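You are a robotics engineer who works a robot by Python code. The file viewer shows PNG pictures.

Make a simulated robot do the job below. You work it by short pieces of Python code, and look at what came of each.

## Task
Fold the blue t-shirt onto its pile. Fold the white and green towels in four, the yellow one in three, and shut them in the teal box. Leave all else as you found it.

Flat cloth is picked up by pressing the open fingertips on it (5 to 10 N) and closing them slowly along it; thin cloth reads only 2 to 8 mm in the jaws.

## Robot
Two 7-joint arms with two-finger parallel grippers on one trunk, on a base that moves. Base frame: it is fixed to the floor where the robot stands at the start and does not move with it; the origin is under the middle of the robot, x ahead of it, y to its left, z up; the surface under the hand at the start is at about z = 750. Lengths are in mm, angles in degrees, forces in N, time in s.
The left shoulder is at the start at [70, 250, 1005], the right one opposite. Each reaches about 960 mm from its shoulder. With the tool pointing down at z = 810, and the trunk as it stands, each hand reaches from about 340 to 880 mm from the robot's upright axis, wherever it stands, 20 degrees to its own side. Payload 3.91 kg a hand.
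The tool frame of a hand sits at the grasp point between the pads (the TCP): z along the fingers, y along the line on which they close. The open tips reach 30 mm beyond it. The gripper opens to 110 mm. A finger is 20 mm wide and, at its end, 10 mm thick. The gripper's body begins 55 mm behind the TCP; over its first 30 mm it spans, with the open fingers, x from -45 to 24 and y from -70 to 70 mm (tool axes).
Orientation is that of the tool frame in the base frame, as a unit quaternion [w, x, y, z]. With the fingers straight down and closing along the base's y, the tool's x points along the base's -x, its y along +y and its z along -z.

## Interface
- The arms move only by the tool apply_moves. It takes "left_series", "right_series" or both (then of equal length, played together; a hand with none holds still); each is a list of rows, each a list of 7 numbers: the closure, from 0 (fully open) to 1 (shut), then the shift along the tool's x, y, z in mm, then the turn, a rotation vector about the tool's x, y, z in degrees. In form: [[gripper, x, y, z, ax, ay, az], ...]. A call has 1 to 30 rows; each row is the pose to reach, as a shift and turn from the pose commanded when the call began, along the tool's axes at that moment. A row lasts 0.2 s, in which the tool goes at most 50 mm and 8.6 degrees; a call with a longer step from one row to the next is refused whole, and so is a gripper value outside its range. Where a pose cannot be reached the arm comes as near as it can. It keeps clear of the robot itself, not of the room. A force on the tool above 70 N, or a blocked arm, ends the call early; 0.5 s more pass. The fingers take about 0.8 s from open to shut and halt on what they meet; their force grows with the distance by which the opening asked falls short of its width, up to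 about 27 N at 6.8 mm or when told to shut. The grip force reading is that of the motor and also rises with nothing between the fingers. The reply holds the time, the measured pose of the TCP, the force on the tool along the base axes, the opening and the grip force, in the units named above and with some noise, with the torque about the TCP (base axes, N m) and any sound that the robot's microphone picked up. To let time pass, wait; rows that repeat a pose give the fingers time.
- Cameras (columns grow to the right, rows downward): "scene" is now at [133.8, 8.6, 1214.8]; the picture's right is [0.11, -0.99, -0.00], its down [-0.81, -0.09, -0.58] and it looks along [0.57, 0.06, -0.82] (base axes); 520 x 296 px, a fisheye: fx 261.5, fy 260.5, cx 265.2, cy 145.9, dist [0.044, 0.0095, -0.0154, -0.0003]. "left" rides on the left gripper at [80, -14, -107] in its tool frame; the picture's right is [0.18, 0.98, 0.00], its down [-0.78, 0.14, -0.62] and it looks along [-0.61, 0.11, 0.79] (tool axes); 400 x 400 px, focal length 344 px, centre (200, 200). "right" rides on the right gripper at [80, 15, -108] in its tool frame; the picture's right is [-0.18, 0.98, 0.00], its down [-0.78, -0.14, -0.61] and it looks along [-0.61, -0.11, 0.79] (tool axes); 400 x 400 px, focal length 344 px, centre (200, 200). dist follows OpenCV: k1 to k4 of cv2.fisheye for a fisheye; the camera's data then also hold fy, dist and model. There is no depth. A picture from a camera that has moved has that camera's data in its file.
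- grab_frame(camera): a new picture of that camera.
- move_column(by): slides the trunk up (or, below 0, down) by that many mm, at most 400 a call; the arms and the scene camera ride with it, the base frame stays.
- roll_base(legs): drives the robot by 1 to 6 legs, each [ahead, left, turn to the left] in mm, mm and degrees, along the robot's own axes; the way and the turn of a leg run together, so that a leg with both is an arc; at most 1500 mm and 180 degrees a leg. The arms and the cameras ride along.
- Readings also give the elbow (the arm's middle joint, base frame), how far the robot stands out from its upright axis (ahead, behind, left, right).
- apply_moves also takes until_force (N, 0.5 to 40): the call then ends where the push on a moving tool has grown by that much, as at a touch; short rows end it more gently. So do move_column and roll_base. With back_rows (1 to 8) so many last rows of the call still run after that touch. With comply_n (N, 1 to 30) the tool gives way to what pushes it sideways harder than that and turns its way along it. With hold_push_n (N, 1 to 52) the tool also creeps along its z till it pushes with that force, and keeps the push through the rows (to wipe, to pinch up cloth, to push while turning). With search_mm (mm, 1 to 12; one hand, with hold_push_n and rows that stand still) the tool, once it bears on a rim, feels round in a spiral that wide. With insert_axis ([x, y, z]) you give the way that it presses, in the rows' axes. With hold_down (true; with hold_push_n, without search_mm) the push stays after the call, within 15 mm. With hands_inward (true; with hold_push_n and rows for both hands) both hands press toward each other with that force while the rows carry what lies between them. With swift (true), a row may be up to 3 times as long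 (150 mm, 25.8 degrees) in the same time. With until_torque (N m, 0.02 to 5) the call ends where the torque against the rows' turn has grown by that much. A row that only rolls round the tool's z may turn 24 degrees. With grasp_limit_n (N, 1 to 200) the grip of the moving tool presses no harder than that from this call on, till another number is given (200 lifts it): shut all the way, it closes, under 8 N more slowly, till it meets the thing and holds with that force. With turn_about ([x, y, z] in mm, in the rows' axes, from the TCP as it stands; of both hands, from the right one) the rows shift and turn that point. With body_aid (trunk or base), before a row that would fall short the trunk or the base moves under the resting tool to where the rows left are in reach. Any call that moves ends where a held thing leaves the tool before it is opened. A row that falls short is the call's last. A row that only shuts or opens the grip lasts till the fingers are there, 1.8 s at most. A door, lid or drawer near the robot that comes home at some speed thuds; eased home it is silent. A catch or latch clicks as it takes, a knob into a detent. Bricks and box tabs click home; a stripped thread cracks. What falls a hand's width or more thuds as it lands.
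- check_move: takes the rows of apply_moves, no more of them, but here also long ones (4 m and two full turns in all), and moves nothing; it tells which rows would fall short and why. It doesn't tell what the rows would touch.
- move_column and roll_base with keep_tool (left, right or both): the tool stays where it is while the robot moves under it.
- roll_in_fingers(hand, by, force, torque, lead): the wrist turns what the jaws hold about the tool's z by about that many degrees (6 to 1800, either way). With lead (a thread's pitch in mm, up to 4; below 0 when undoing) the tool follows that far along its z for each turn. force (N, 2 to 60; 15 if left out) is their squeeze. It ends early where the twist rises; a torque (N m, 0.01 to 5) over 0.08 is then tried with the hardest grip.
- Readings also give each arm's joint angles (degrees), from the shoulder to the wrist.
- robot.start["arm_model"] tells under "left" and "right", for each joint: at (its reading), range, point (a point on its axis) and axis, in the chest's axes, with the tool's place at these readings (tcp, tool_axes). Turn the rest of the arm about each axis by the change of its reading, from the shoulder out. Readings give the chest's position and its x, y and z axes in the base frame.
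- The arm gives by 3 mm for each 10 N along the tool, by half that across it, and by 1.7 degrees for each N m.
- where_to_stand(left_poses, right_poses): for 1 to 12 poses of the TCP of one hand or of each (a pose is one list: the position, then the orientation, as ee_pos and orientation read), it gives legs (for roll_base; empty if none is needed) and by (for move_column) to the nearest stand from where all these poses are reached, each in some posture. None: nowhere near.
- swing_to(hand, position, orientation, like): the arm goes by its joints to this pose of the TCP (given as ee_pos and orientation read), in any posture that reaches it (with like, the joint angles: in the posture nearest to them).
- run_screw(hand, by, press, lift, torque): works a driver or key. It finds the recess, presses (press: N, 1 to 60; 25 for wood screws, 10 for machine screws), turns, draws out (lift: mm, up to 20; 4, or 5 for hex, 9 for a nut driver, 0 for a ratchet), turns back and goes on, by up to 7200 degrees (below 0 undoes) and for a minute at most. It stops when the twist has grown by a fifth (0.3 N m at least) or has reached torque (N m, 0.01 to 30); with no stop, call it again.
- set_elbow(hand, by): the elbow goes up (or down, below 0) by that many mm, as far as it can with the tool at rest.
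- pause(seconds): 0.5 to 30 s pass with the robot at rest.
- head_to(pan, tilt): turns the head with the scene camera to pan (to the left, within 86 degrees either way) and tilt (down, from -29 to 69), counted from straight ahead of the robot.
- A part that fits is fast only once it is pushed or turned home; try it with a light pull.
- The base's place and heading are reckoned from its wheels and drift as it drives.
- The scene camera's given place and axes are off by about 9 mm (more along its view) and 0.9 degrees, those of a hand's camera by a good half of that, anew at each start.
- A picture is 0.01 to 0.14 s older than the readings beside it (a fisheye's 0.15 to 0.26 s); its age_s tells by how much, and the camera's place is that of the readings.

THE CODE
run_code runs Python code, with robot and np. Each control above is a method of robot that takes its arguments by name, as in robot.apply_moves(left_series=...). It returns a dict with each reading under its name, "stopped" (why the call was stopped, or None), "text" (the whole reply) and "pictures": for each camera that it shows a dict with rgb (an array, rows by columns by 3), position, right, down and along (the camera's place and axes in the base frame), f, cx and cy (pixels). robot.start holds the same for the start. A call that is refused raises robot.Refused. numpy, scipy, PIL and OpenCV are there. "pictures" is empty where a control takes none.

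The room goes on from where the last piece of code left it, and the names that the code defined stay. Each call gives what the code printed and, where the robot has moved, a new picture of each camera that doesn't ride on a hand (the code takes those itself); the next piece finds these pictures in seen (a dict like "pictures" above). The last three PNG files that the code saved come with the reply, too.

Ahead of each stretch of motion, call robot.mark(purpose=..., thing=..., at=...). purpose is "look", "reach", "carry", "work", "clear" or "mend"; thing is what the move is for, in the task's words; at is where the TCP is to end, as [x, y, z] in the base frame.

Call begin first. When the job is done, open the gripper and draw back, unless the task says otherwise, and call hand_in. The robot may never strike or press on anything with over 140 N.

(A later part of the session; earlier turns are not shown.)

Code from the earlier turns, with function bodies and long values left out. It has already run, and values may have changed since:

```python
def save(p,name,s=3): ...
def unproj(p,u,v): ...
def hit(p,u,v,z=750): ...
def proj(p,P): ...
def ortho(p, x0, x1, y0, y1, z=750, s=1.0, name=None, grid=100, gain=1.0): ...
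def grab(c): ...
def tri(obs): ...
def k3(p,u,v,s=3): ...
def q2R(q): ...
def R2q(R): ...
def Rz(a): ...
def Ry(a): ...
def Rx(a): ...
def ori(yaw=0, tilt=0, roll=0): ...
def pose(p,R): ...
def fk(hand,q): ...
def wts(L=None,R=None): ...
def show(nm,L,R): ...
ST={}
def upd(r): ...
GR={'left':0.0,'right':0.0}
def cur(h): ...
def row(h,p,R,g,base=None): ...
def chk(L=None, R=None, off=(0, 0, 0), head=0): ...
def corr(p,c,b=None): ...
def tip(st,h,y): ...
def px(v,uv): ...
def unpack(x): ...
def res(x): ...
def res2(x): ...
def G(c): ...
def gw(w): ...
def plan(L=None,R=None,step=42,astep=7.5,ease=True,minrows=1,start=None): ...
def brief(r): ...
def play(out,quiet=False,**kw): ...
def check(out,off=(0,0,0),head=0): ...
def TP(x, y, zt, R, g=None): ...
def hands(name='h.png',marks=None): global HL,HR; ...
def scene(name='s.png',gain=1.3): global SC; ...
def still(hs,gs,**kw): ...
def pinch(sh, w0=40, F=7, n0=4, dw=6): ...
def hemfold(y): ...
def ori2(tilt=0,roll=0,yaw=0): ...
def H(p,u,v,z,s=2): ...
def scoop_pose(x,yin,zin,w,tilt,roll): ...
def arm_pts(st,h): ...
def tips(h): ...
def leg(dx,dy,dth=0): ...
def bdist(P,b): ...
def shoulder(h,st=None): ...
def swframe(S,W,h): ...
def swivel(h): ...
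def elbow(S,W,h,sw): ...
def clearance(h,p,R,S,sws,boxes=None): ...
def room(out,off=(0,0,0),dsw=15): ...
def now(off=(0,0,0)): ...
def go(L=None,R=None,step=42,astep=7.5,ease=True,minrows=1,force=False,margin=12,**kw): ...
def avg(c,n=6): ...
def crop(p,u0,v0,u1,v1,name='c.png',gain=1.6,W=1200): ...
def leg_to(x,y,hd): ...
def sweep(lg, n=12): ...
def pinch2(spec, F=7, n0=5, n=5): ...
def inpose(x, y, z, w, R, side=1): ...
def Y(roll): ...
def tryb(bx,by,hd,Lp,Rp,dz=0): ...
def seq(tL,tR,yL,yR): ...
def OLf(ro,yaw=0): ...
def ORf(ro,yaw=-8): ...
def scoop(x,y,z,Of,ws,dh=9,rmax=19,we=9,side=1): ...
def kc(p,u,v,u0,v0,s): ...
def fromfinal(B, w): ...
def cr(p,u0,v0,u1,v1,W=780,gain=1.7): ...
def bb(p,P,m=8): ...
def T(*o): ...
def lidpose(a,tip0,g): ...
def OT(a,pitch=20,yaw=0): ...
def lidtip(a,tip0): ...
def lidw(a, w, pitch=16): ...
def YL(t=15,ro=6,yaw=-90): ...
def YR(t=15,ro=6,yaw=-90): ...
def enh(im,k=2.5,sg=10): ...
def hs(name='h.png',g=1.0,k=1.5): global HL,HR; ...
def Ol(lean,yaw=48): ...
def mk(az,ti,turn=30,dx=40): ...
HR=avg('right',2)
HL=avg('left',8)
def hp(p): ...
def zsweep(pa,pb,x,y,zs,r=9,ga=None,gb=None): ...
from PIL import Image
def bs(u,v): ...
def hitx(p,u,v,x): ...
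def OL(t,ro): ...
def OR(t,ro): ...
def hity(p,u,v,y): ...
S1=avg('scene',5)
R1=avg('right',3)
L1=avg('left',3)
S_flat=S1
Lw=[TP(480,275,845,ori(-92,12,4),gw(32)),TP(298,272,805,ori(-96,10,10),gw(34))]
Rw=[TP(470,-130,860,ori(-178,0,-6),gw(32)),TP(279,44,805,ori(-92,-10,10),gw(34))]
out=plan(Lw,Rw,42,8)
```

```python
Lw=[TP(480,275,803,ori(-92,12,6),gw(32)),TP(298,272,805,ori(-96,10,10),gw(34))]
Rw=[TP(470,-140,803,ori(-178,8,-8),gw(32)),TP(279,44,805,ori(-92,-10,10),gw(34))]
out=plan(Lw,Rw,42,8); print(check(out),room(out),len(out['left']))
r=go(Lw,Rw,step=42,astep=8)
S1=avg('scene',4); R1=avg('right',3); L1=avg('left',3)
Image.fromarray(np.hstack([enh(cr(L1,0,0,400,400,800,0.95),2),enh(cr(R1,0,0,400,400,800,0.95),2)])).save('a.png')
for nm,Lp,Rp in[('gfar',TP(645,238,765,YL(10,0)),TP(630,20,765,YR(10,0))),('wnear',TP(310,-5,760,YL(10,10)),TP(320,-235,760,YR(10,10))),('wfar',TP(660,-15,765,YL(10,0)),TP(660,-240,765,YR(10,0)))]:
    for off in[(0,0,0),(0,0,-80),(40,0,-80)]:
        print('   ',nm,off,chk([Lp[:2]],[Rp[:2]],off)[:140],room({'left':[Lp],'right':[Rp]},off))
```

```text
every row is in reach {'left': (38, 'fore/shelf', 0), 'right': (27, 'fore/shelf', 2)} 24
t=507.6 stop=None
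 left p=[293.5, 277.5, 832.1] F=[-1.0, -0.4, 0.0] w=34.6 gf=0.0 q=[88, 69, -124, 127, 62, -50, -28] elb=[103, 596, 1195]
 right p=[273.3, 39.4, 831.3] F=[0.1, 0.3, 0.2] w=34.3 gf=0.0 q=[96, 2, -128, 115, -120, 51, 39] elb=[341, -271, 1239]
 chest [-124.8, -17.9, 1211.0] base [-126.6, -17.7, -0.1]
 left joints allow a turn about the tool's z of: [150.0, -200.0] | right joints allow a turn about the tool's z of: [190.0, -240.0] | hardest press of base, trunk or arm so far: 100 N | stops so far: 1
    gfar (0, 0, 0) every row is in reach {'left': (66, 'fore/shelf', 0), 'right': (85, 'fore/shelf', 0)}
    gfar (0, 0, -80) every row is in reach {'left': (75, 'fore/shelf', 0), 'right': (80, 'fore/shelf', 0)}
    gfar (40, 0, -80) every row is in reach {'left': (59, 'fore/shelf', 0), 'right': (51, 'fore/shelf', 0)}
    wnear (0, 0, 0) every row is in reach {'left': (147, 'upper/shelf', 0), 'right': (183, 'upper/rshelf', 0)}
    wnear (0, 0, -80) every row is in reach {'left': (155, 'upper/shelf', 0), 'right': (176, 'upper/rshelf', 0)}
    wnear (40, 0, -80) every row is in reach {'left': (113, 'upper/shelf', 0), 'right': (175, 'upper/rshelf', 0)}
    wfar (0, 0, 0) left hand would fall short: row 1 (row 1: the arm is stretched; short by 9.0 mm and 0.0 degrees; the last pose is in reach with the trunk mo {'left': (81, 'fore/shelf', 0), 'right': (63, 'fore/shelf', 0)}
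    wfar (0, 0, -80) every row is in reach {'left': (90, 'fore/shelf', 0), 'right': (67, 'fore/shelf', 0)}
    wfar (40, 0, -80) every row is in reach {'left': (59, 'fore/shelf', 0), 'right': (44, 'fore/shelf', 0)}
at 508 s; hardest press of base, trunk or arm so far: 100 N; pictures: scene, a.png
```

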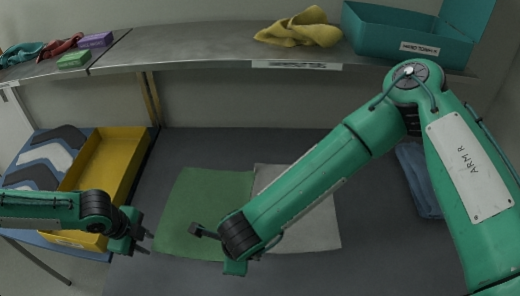

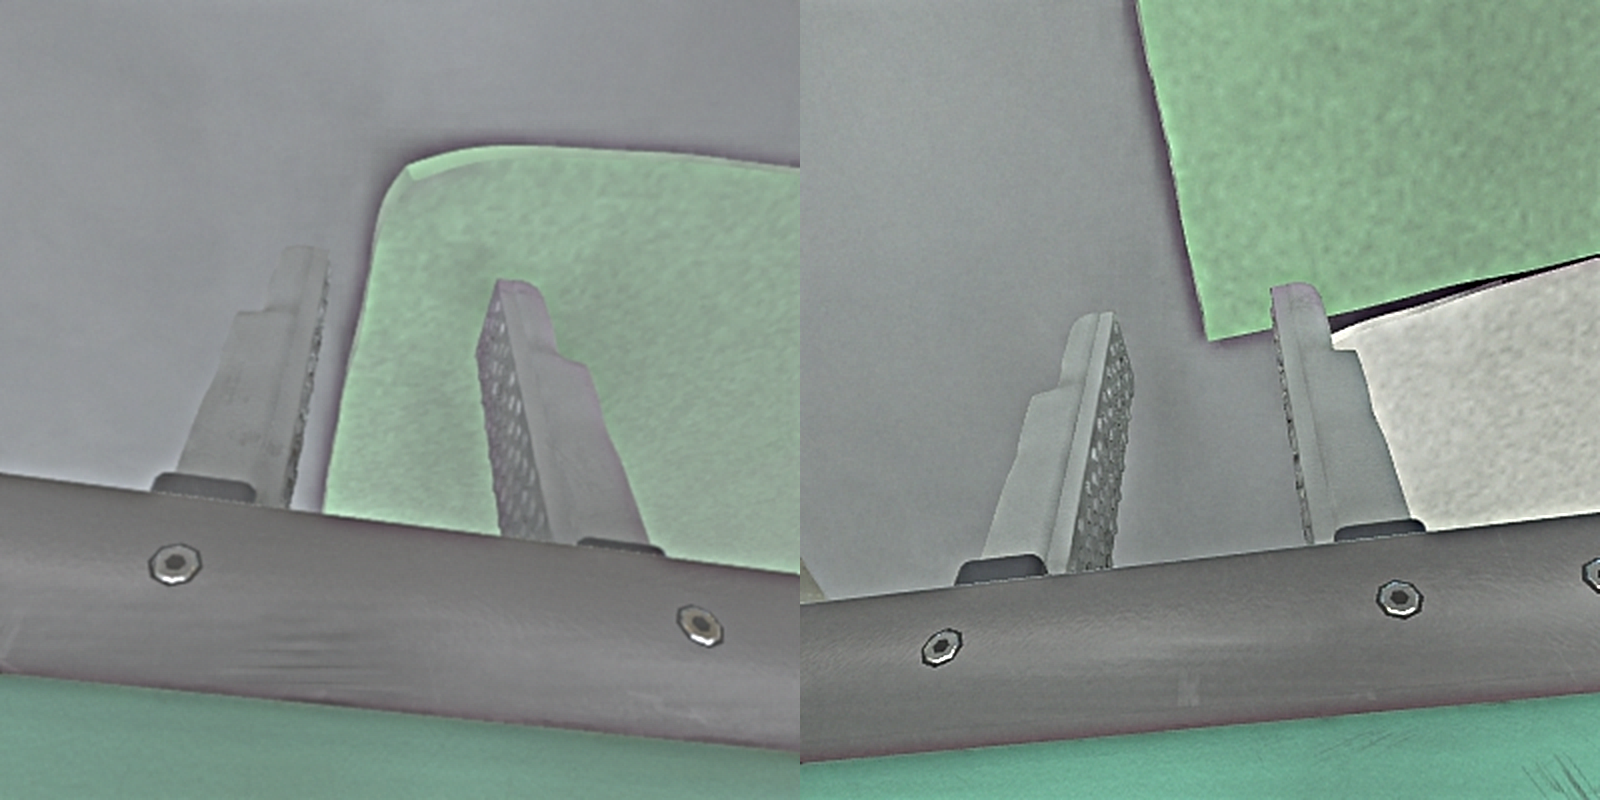

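```python
def sp(x,y,z=758,p=None):
    p=p or S_flat; uv=proj(p,np.array([[x,y,z]],float))[0]; return (p,uv[0]+.5,uv[1]+.5)
print('NL',T(sp(305,290),(L1,205,85)), [hit(L1,205,85,z).round() for z in(756,762,770)])
print('NR',T(sp(280,25),(R1,204,170)), [hit(R1,204,170,z).round() for z in(756,762,770)])
a=ortho(L1,250,370,200,320,z=760,s=6,grid=20); b=ortho(R1,240,360,-20,100,z=758,s=6,grid=20)
Image.fromarray(np.hstack([a,b])).save('a.png')
a=ortho(S_flat,250,370,200,320,z=760,s=6,grid=20,gain=1.7); b=ortho(S_flat,240,360,-20,100,z=758,s=6,grid=20,gain=1.7)
Image.fromarray(np.hstack([a,b])).save('b.png')
```

```text
NL (array([301.2, 284.1, 770.2]), [1.1, 1.1]) [array([306., 275., 756.]), array([304., 279., 762.]), array([303., 283., 770.])]
NR (array([281.7,  24. , 758.1]), [1.9, 1.9]) [array([284.,  22., 756.]), array([283.,  24., 762.]), array([283.,  27., 770.])]
at 508 s; hardest press of base, trunk or arm so far: 100 N; pictures: a.png, b.png
```

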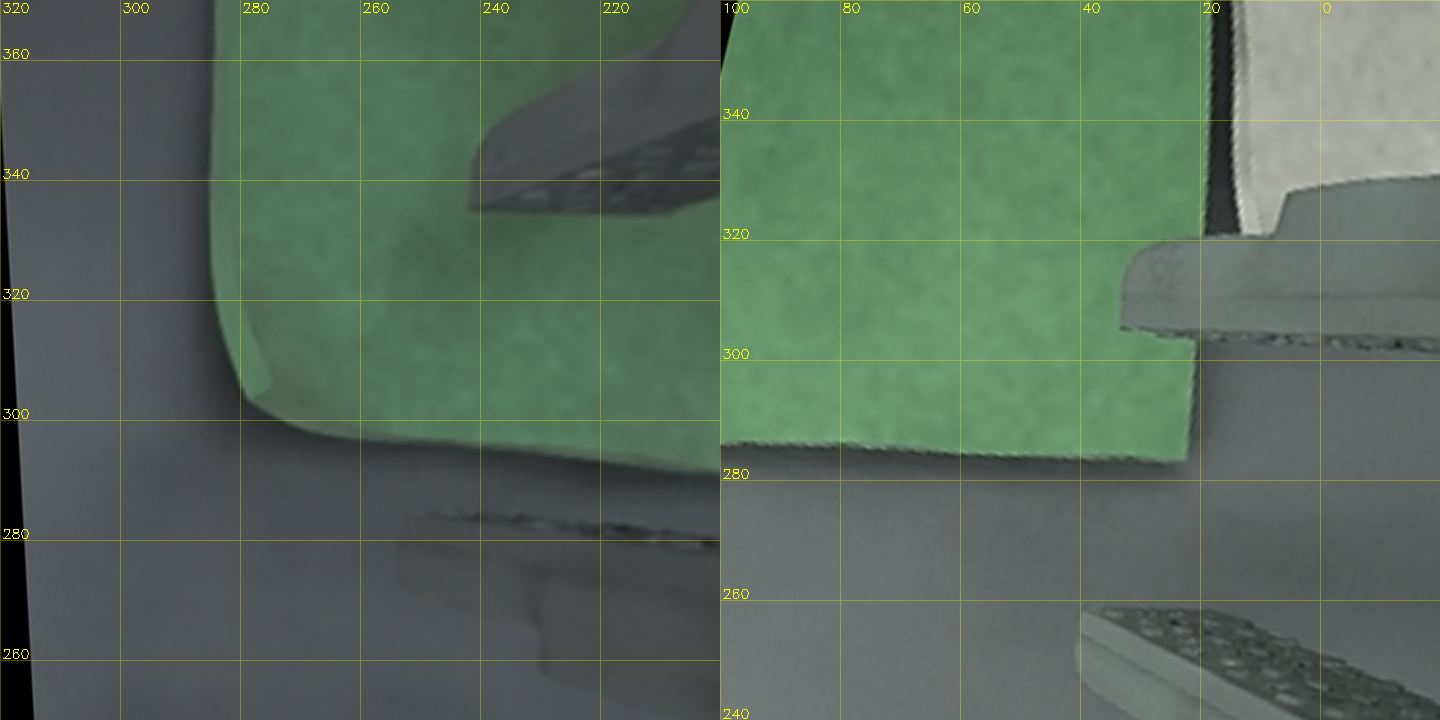

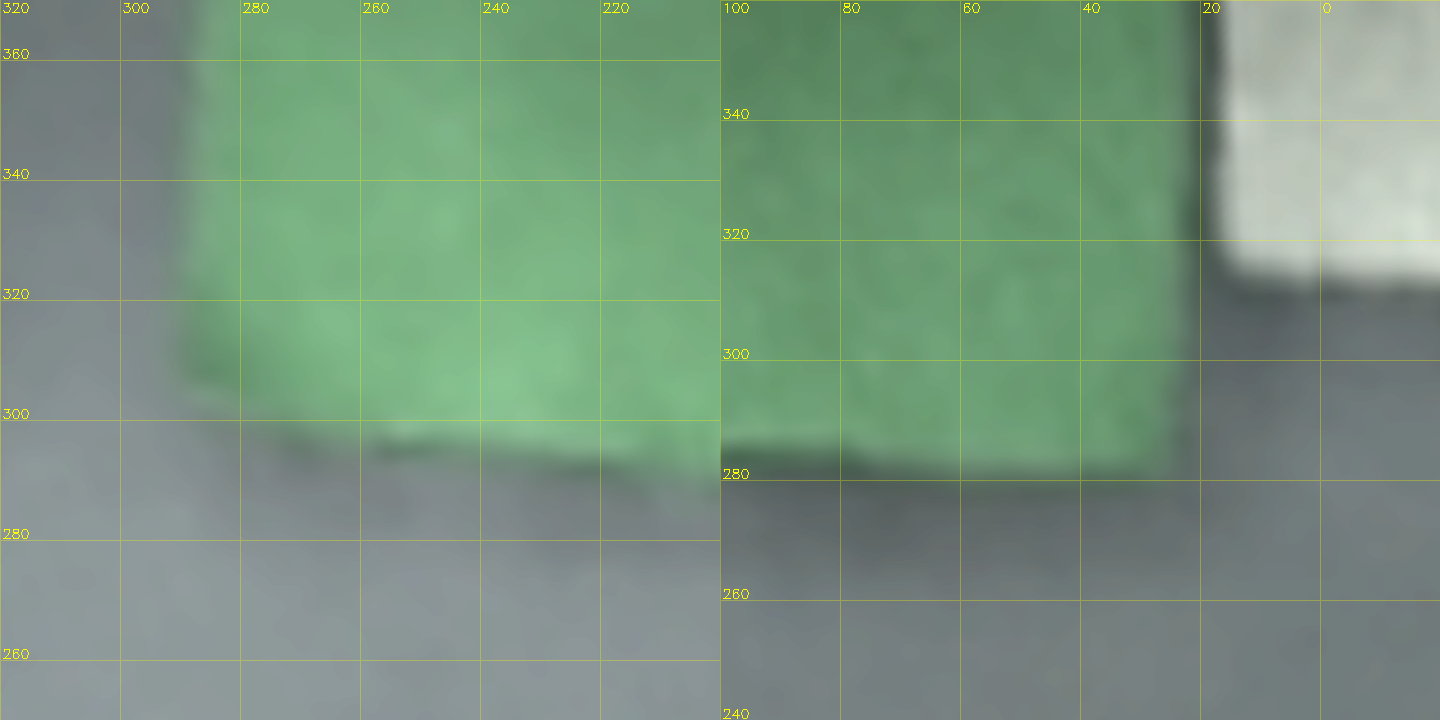

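```python
robot.mark(purpose='reach',thing='green towel',at=[310,272,782])
PL=inpose(316,270,759,30,ori(-95,6,6)); PR=inpose(301,41,759,30,ori(-93,-6,6))
r=go([PL],[PR],step=20,quiet=True)
r=pinch2({'left':(30,1,4),'right':(30,1,4)},F=6,n0=4,n=4)
print(tips('left'),tips('right'))
hs()
```

```text
t=511.2 stop=None
 left p=[311.1, 272.9, 786.4] F=[-2.4, -1.6, 6.2] w=6.2 gf=11.2 q=[84, 61, -124, 119, 62, -50, -27] elb=[149, 571, 1177]
 right p=[295.2, 39.1, 786.1] F=[-1.6, 0.0, 6.1] w=7.7 gf=10.0 q=[92, 0, -131, 106, -112, 47, 28] elb=[341, -257, 1214]
 chest [-125.7, -18.4, 1210.0] base [-126.6, -17.7, -0.1]
 left_mean force: [-2.61, -0.9, 7.22] | right_mean force: [-1.72, 0.19, 6.93] | left joints allow a turn about the tool's z of: [150.0, -210.0] | right joints allow a turn about the tool's z of: [200.0, -210.0] | hardest press of base, trunk or arm so far: 100 N | stops so far: 1
[313.9  269.5  757.74] [298.51  42.09 757.44]
at 511 s; hardest press of base, trunk or arm so far: 100 N; pictures: scene, h.png
```

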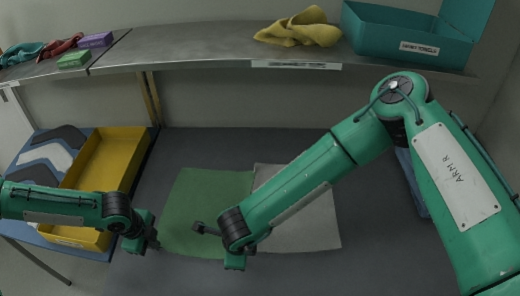

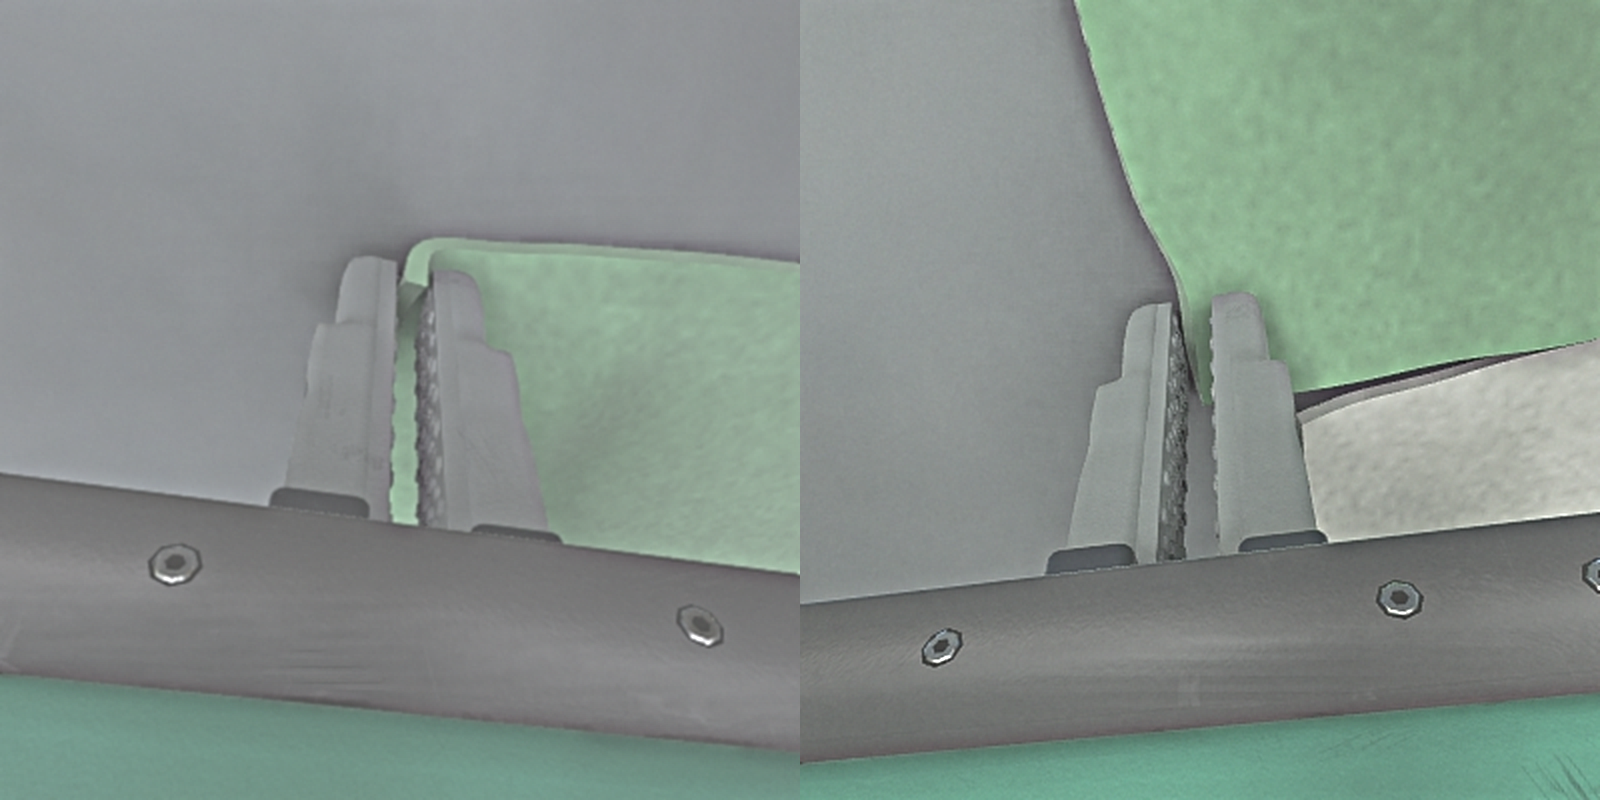

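```python
r=upd(robot.pause(seconds=0.5)); brief(r)
hs()
```

```text
t=511.7 stop=None
 left p=[311.1, 272.8, 786.5] F=[-2.2, -1.1, 6.2] w=6.2 gf=11.4 q=[84, 61, -124, 119, 62, -50, -27] elb=[149, 571, 1177]
 right p=[295.3, 39.1, 786.2] F=[-1.5, 0.1, 5.8] w=7.7 gf=10.0 q=[92, 0, -131, 106, -112, 47, 28] elb=[341, -257, 1214]
 chest [-125.7, -18.4, 1210.0] base [-126.6, -17.7, -0.1]
 left_mean force: [-2.18, -1.24, 6.3] | right_mean force: [-1.6, 0.14, 5.83] | hardest press of base, trunk or arm so far: 100 N | stops so far: 1
at 512 s; hardest press of base, trunk or arm so far: 100 N; pictures: scene, h.png
```

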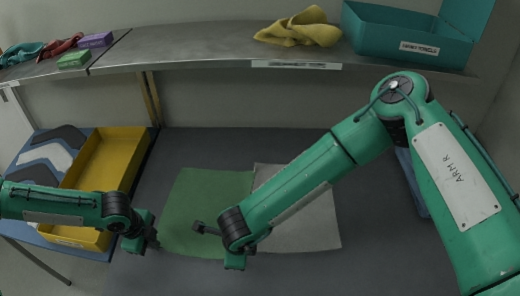

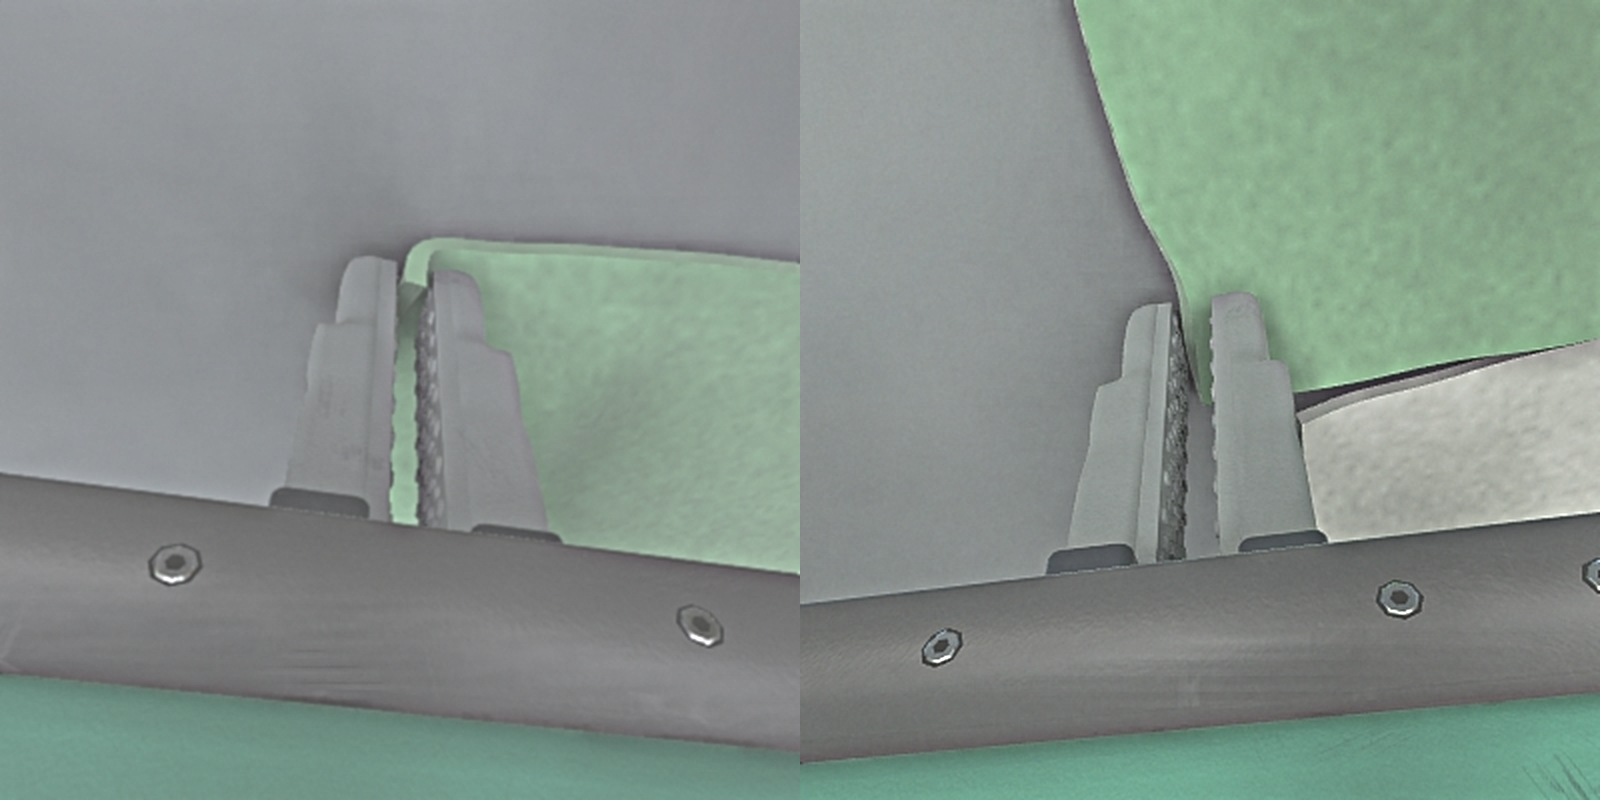

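```python
r=still(['left','right'],[1,1,1],grasp_limit_n=200); brief(r)
hs()
a=ortho(HL,250,370,200,320,z=758,s=6,grid=20); b=ortho(HR,240,360,-20,100,z=758,s=6,grid=20)
Image.fromarray(np.hstack([a,b])).save('a.png')
```

```text
t=512.4 stop=None
 left p=[311.1, 272.8, 786.5] F=[-2.0, -1.2, 6.0] w=6.2 gf=10.9 q=[84, 61, -124, 119, 62, -50, -27] elb=[149, 571, 1177]
 right p=[295.3, 39.1, 786.2] F=[-1.6, 0.1, 5.7] w=7.7 gf=9.2 q=[92, 0, -131, 106, -112, 47, 28] elb=[341, -257, 1214]
 chest [-125.7, -18.4, 1210.0] base [-126.6, -17.7, -0.1]
 left_mean force: [-2.09, -1.26, 6.1] | right_mean force: [-1.59, 0.17, 5.72] | left joints allow a turn about the tool's z of: [150.0, -210.0] | right joints allow a turn about the tool's z of: [200.0, -210.0] | hardest press of base, trunk or arm so far: 100 N | stops so far: 1
at 512 s; hardest press of base, trunk or arm so far: 100 N; pictures: scene, h.png, a.png
```

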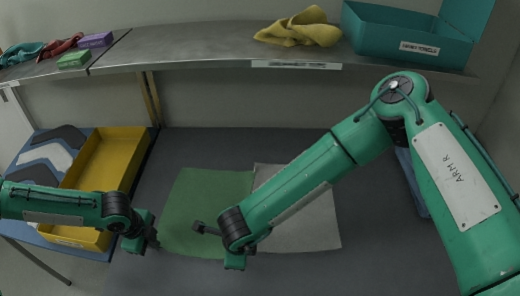

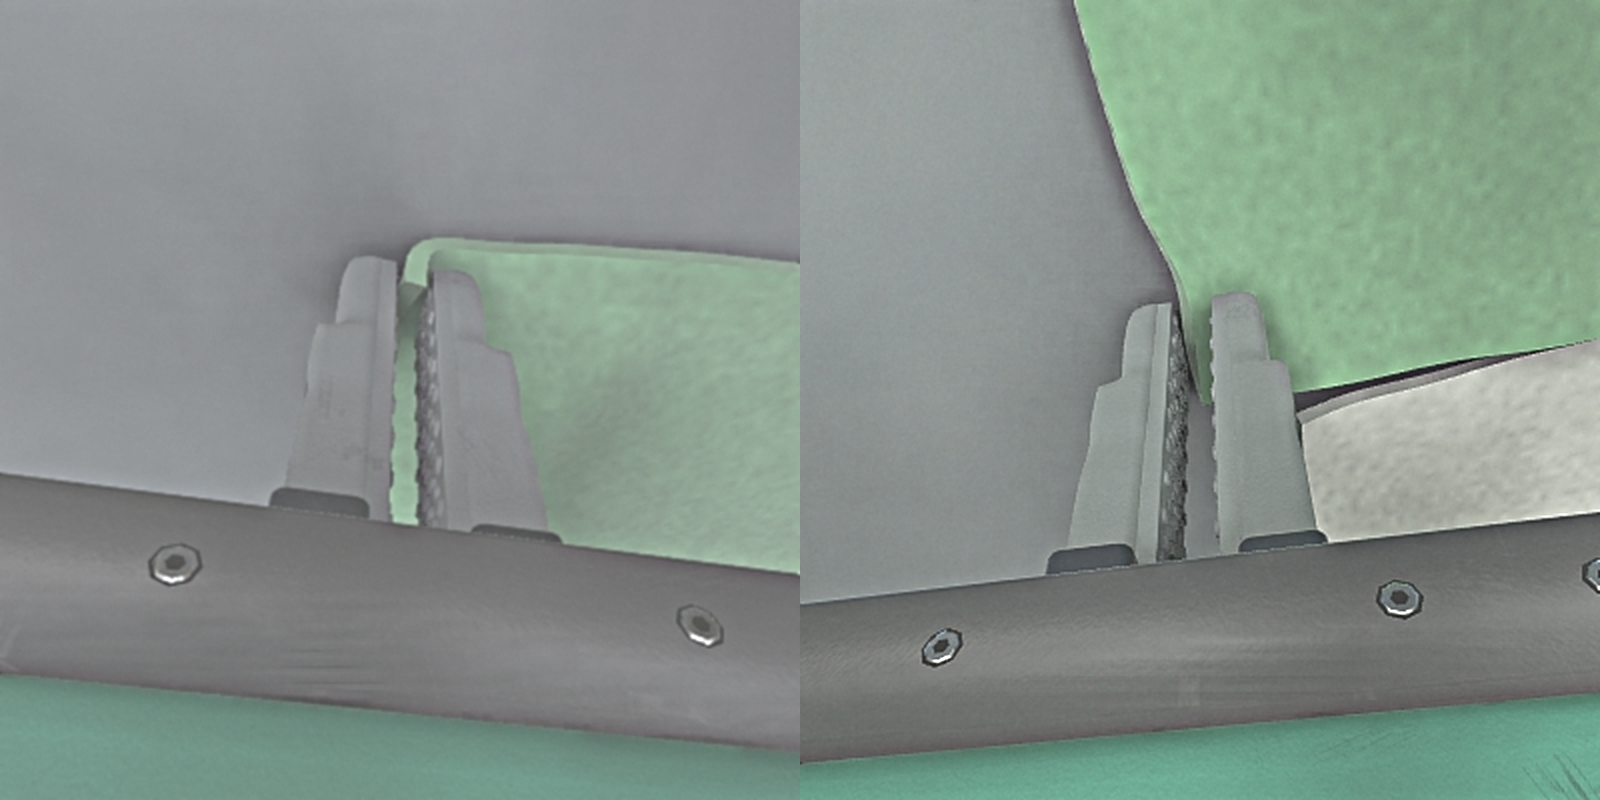

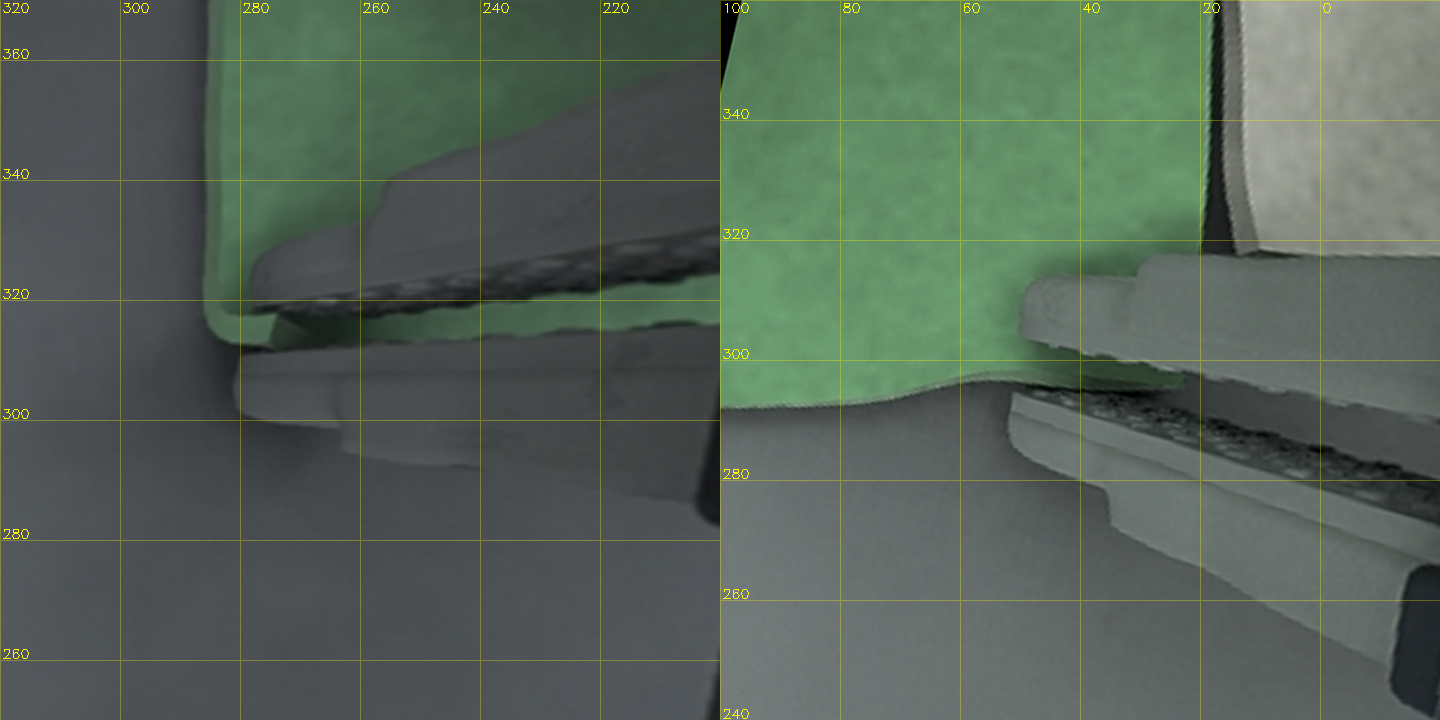

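```python
HR6=avg('right',8); HL6=avg('left',8)
Image.fromarray(np.hstack([enh(cr(HL6,160,100,260,200,800,1.0),2),enh(cr(HR6,150,110,260,220,800,1.1),2)])).save('a.png')
print(r['text'])
```

```text
time: 512.4
left_ee_pos: [311.1, 272.8, 786.5]
left_orientation: [0.076, 0.734, 0.674, -0.004]
left_ft_force: [-2.0, -1.2, 6.0]
left_mean force: [-2.09, -1.26, 6.1]
left_torque: [0.05, -0.09, 0.0]
left_grip_width: 6.2
left_grasp_force: 10.9
left_joint angles: [83.9, 60.9, -123.7, 119.2, 62.2, -50.1, -26.6]
left_elbow: [149.1, 571.0, 1176.9]
right_ee_pos: [295.3, 39.1, 786.2]
right_orientation: [0.002, 0.722, 0.687, 0.077]
right_ft_force: [-1.6, 0.1, 5.7]
right_mean force: [-1.59, 0.17, 5.72]
right_torque: [-0.02, -0.03, 0.01]
right_grip_width: 7.7
right_grasp_force: 9.2
right_joint angles: [92.3, 0.2, -130.6, 105.7, -111.5, 47.3, 28.5]
right_elbow: [341.2, -257.0, 1214.0]
left joints allow a turn about the tool's z of: [150.0, -210.0]
right joints allow a turn about the tool's z of: [200.0, -210.0]
trunk travel left (down, up): [-646.0, 294.0]
robot x, y, heading: [-126.6, -17.7, -0.1]
stands out: [540.0, 290.0, 680.0, 320.0]
chest position: [-125.7, -18.4, 1210.0]
chest axes: [[1.0, -0.0013, -0.0025], [0.0013, 1.0, -0.0012], [0.0025, 0.0012, 1.0]]
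head pan, tilt: [0.0, 42.1]
hardest press of base, trunk or arm so far: 100 N
stops so far: 1
at 512 s; hardest press of base, trunk or arm so far: 100 N; pictures: a.png
```

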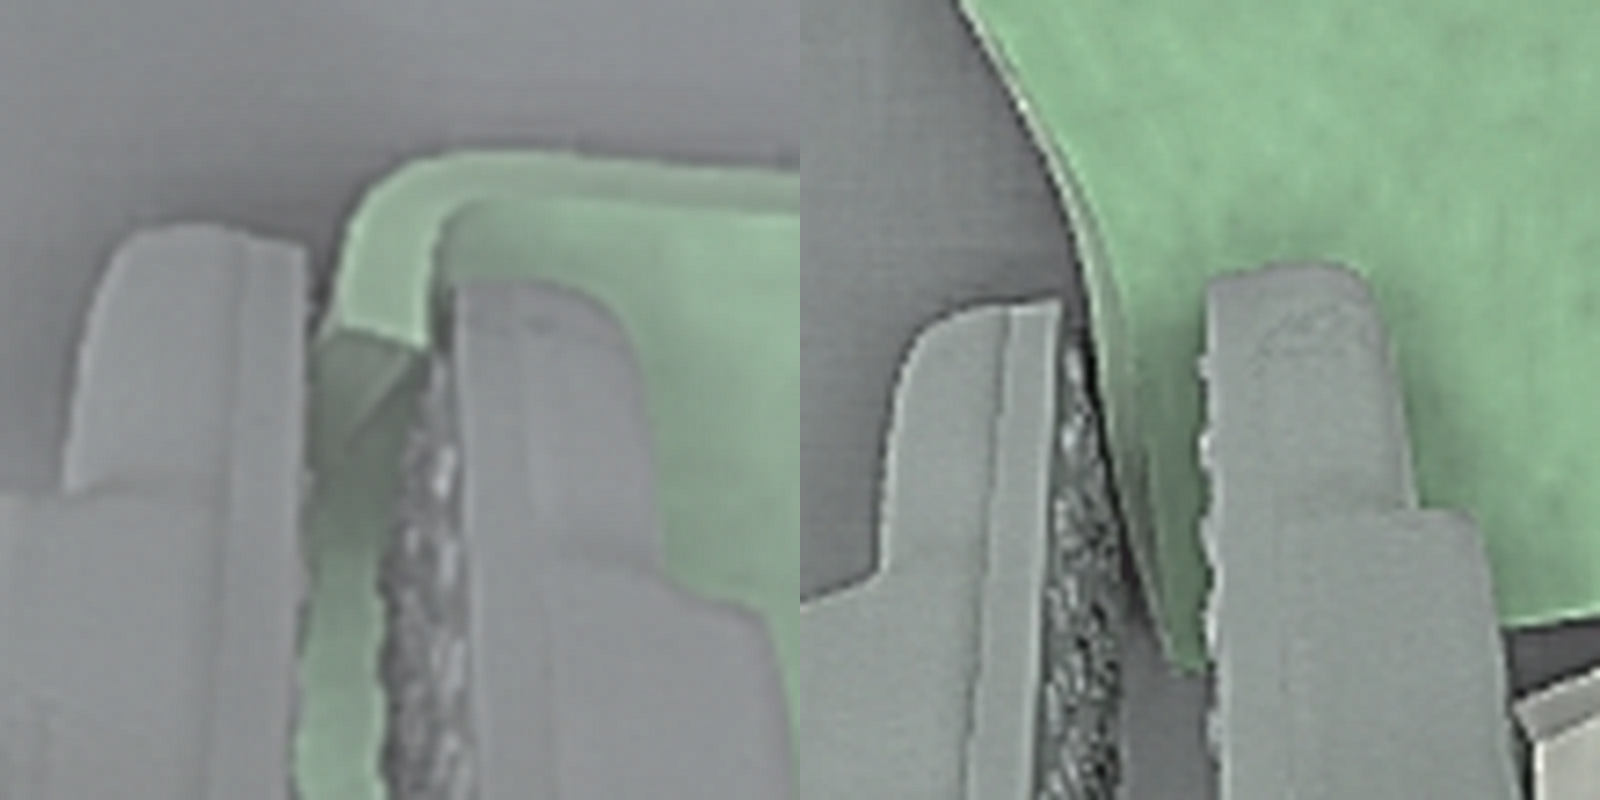

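```python
def flick(spec,F=8,n0=4):
    # spec: hand -> (x,y,Of,side,ws,rolls): keeps the inner pad tip at x,y while the jaws close and the hand rolls
    args={}
    for h,(Of,side,w0,ws,rolls) in spec.items():
        p,R=cur(h); P=p+R@np.array([0,side*w0/2,29.])
        rows=[[gw(w0),0,0,0,0,0,0]]*n0
        for w,ro in zip(ws,rolls):
            q,Q,_=inpose(*P,max(w,4),Of(ro),side); rows.append(row(h,q,Q,gw(w)))
        args[h+'_series']=rows
    return args
robot.mark(purpose='mend',thing='green towel',at=[311,39,786])
OfR=lambda ro: ori(-93,-4,ro)
r=go(None,[inpose(304,41,764,14,OfR(5)),inpose(313,41,761,30,OfR(3))],step=10,minrows=3,quiet=True)
a=flick({'right':(OfR,1,30,[24,19,15,12,0,0,0,0],[3,3,-3,-9,-14,-14,-14,-14])})
a['left_series']=[[1,0,0,0,0,0,0]]*6+[[gw(13),0,-3,0,0,0,0]]*2+[[1,0,1,0,0,0,0]]*4
r=upd(robot.apply_moves(**a,hold_push_n=7)); GR['left']=GR['right']=1.0; brief(r)
print(tips('left'),tips('right'))
hs()
```

```text
t=516.3 stop=None
 left p=[312.0, 272.2, 785.2] F=[-2.9, -1.9, 7.7] w=3.6 gf=4.5 q=[84, 61, -124, 119, 63, -50, -27] elb=[150, 570, 1176]
 right p=[318.8, 39.6, 787.0] F=[-0.6, 2.3, 7.0] w=3.6 gf=26.5 q=[87, 4, -123, 92, -78, 53, -8] elb=[340, -285, 1177]
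 chest [-125.8, -18.5, 1210.1] base [-126.6, -17.7, -0.1]
 left_mean force: [-2.69, -2.21, 6.51] | right_mean force: [-1.86, 1.87, 11.68] | left joints allow a turn about the tool's z of: [150.0, -210.0] | right joints allow a turn about the tool's z of: [200.0, -160.0] | hardest press of base, trunk or arm so far: 100 N | stops so far: 1
[314.72 268.65 756.55] [312.01  41.94 758.9 ]
at 516 s; hardest press of base, trunk or arm so far: 100 N; pictures: scene, h.png
```

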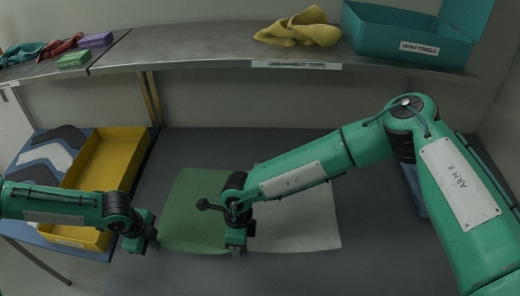

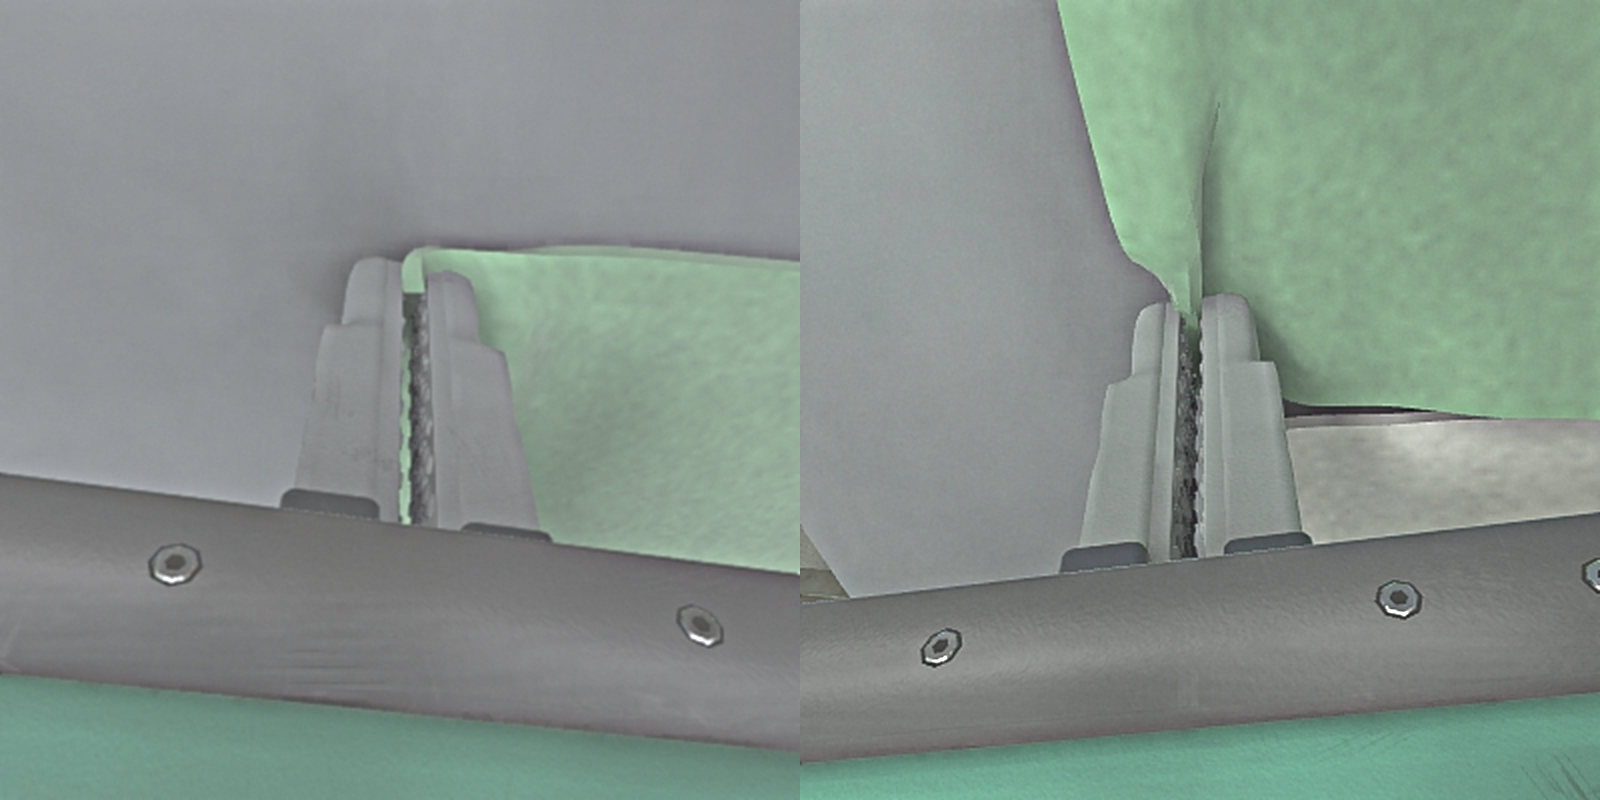

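```python
robot.mark(purpose='work',thing='green towel',at=[345,268,820])
Lw=[TP(316,268.5,768,ori(-95,6,4),1),TP(345,266,797,ori(-95,7,0),1)]
Rw=[TP(313,42,769,ori(-93,-5,-12),1),TP(338,40,797,ori(-94,-7,-8),1)]
r=go(Lw,Rw,step=14)
hs()
```

```text
t=517.8 stop=None
 left p=[345.3, 269.7, 823.3] F=[-0.8, -1.4, -0.3] w=3.1 gf=3.4 q=[88, 58, -120, 115, 79, -56, -37] elb=[166, 562, 1194]
 right p=[342.2, 35.2, 822.8] F=[-0.2, 1.4, 0.3] w=3.4 gf=27.0 q=[92, 7, -123, 96, -82, 51, -3] elb=[340, -302, 1210]
 chest [-124.0, -18.1, 1210.3] base [-126.6, -17.7, -0.1]
 left joints allow a turn about the tool's z of: [130.0, -210.0] | right joints allow a turn about the tool's z of: [190.0, -160.0] | hardest press of base, trunk or arm so far: 100 N | stops so far: 1
at 518 s; hardest press of base, trunk or arm so far: 100 N; pictures: scene, h.png
```

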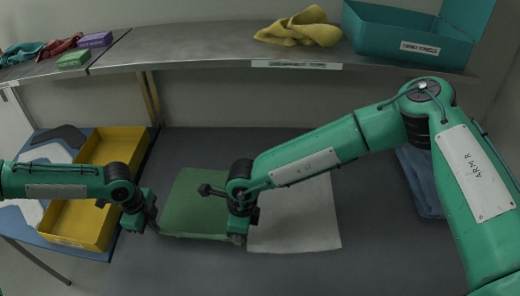

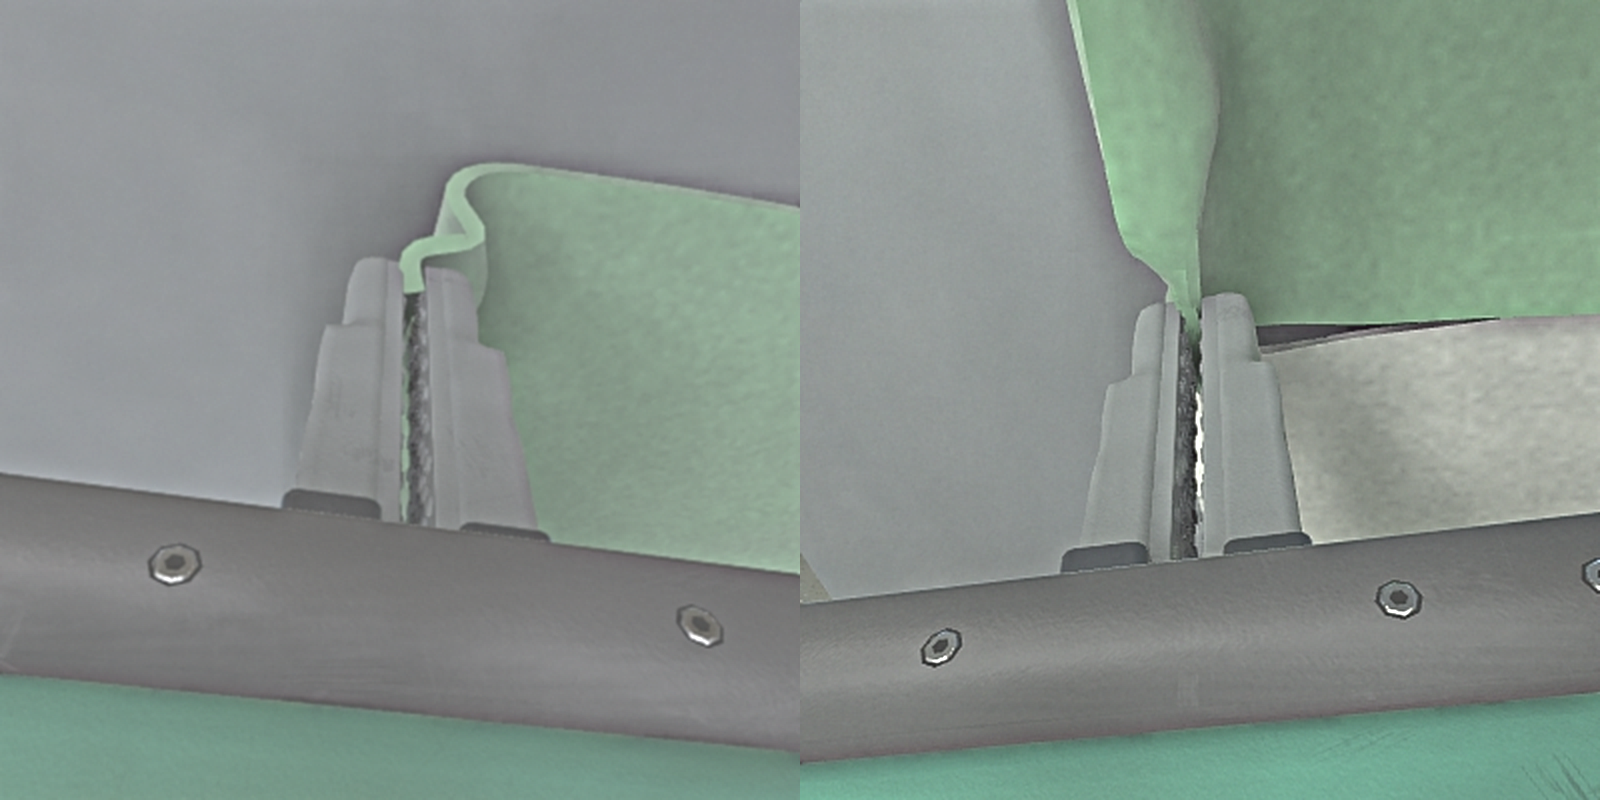

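```python
robot.mark(purpose='work',thing='green towel',at=[590,245,815])
Lw=[TP(400,260,855,ori(-95,7,0),1),TP(460,254,893,ori(-95,7,2),1),TP(525,249,850,ori(-95,7,0),1),TP(592,243,786,ori(-95,7,-4),1)]
Rw=[TP(392,35.5,855,ori(-94,-7,-3),1),TP(450,30,893,ori(-94,-7,2),1),TP(514,25,850,ori(-94,-7,2),1),TP(580,19.5,788,ori(-94,-7,-2),1)]
out=plan(Lw,Rw,28,7); print(check(out),room(out),len(out['left']))
r=go(Lw,Rw,step=28)
hs(); S1=avg('scene',4)
ortho(S1,350,720,-130,370,z=762,s=2.5,name='o.png',grid=50,gain=1.7)
```

```text
every row is in reach {'left': (34, 'fore/shelf', 7), 'right': (37, 'fore/shelf', 9)} 13
t=521.0 stop=None
 left p=[594.1, 245.3, 814.8] F=[-0.2, -1.2, 0.1] w=3.1 gf=4.2 q=[82, 29, -109, 57, 105, -67, -71] elb=[295, 408, 1153]
 right p=[580.9, 15.7, 816.2] F=[-0.4, 0.8, 0.4] w=3.4 gf=26.6 q=[82, -1, -115, 48, -72, 62, -41] elb=[336, -248, 1151]
 chest [-122.6, -18.5, 1211.7] base [-126.6, -17.7, -0.1]
 left joints allow a turn about the tool's z of: [100.0, -250.0] | right joints allow a turn about the tool's z of: [220.0, -130.0] | hardest press of base, trunk or arm so far: 100 N | stops so far: 1
at 521 s; hardest press of base, trunk or arm so far: 100 N; pictures: scene, h.png, o.png
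```

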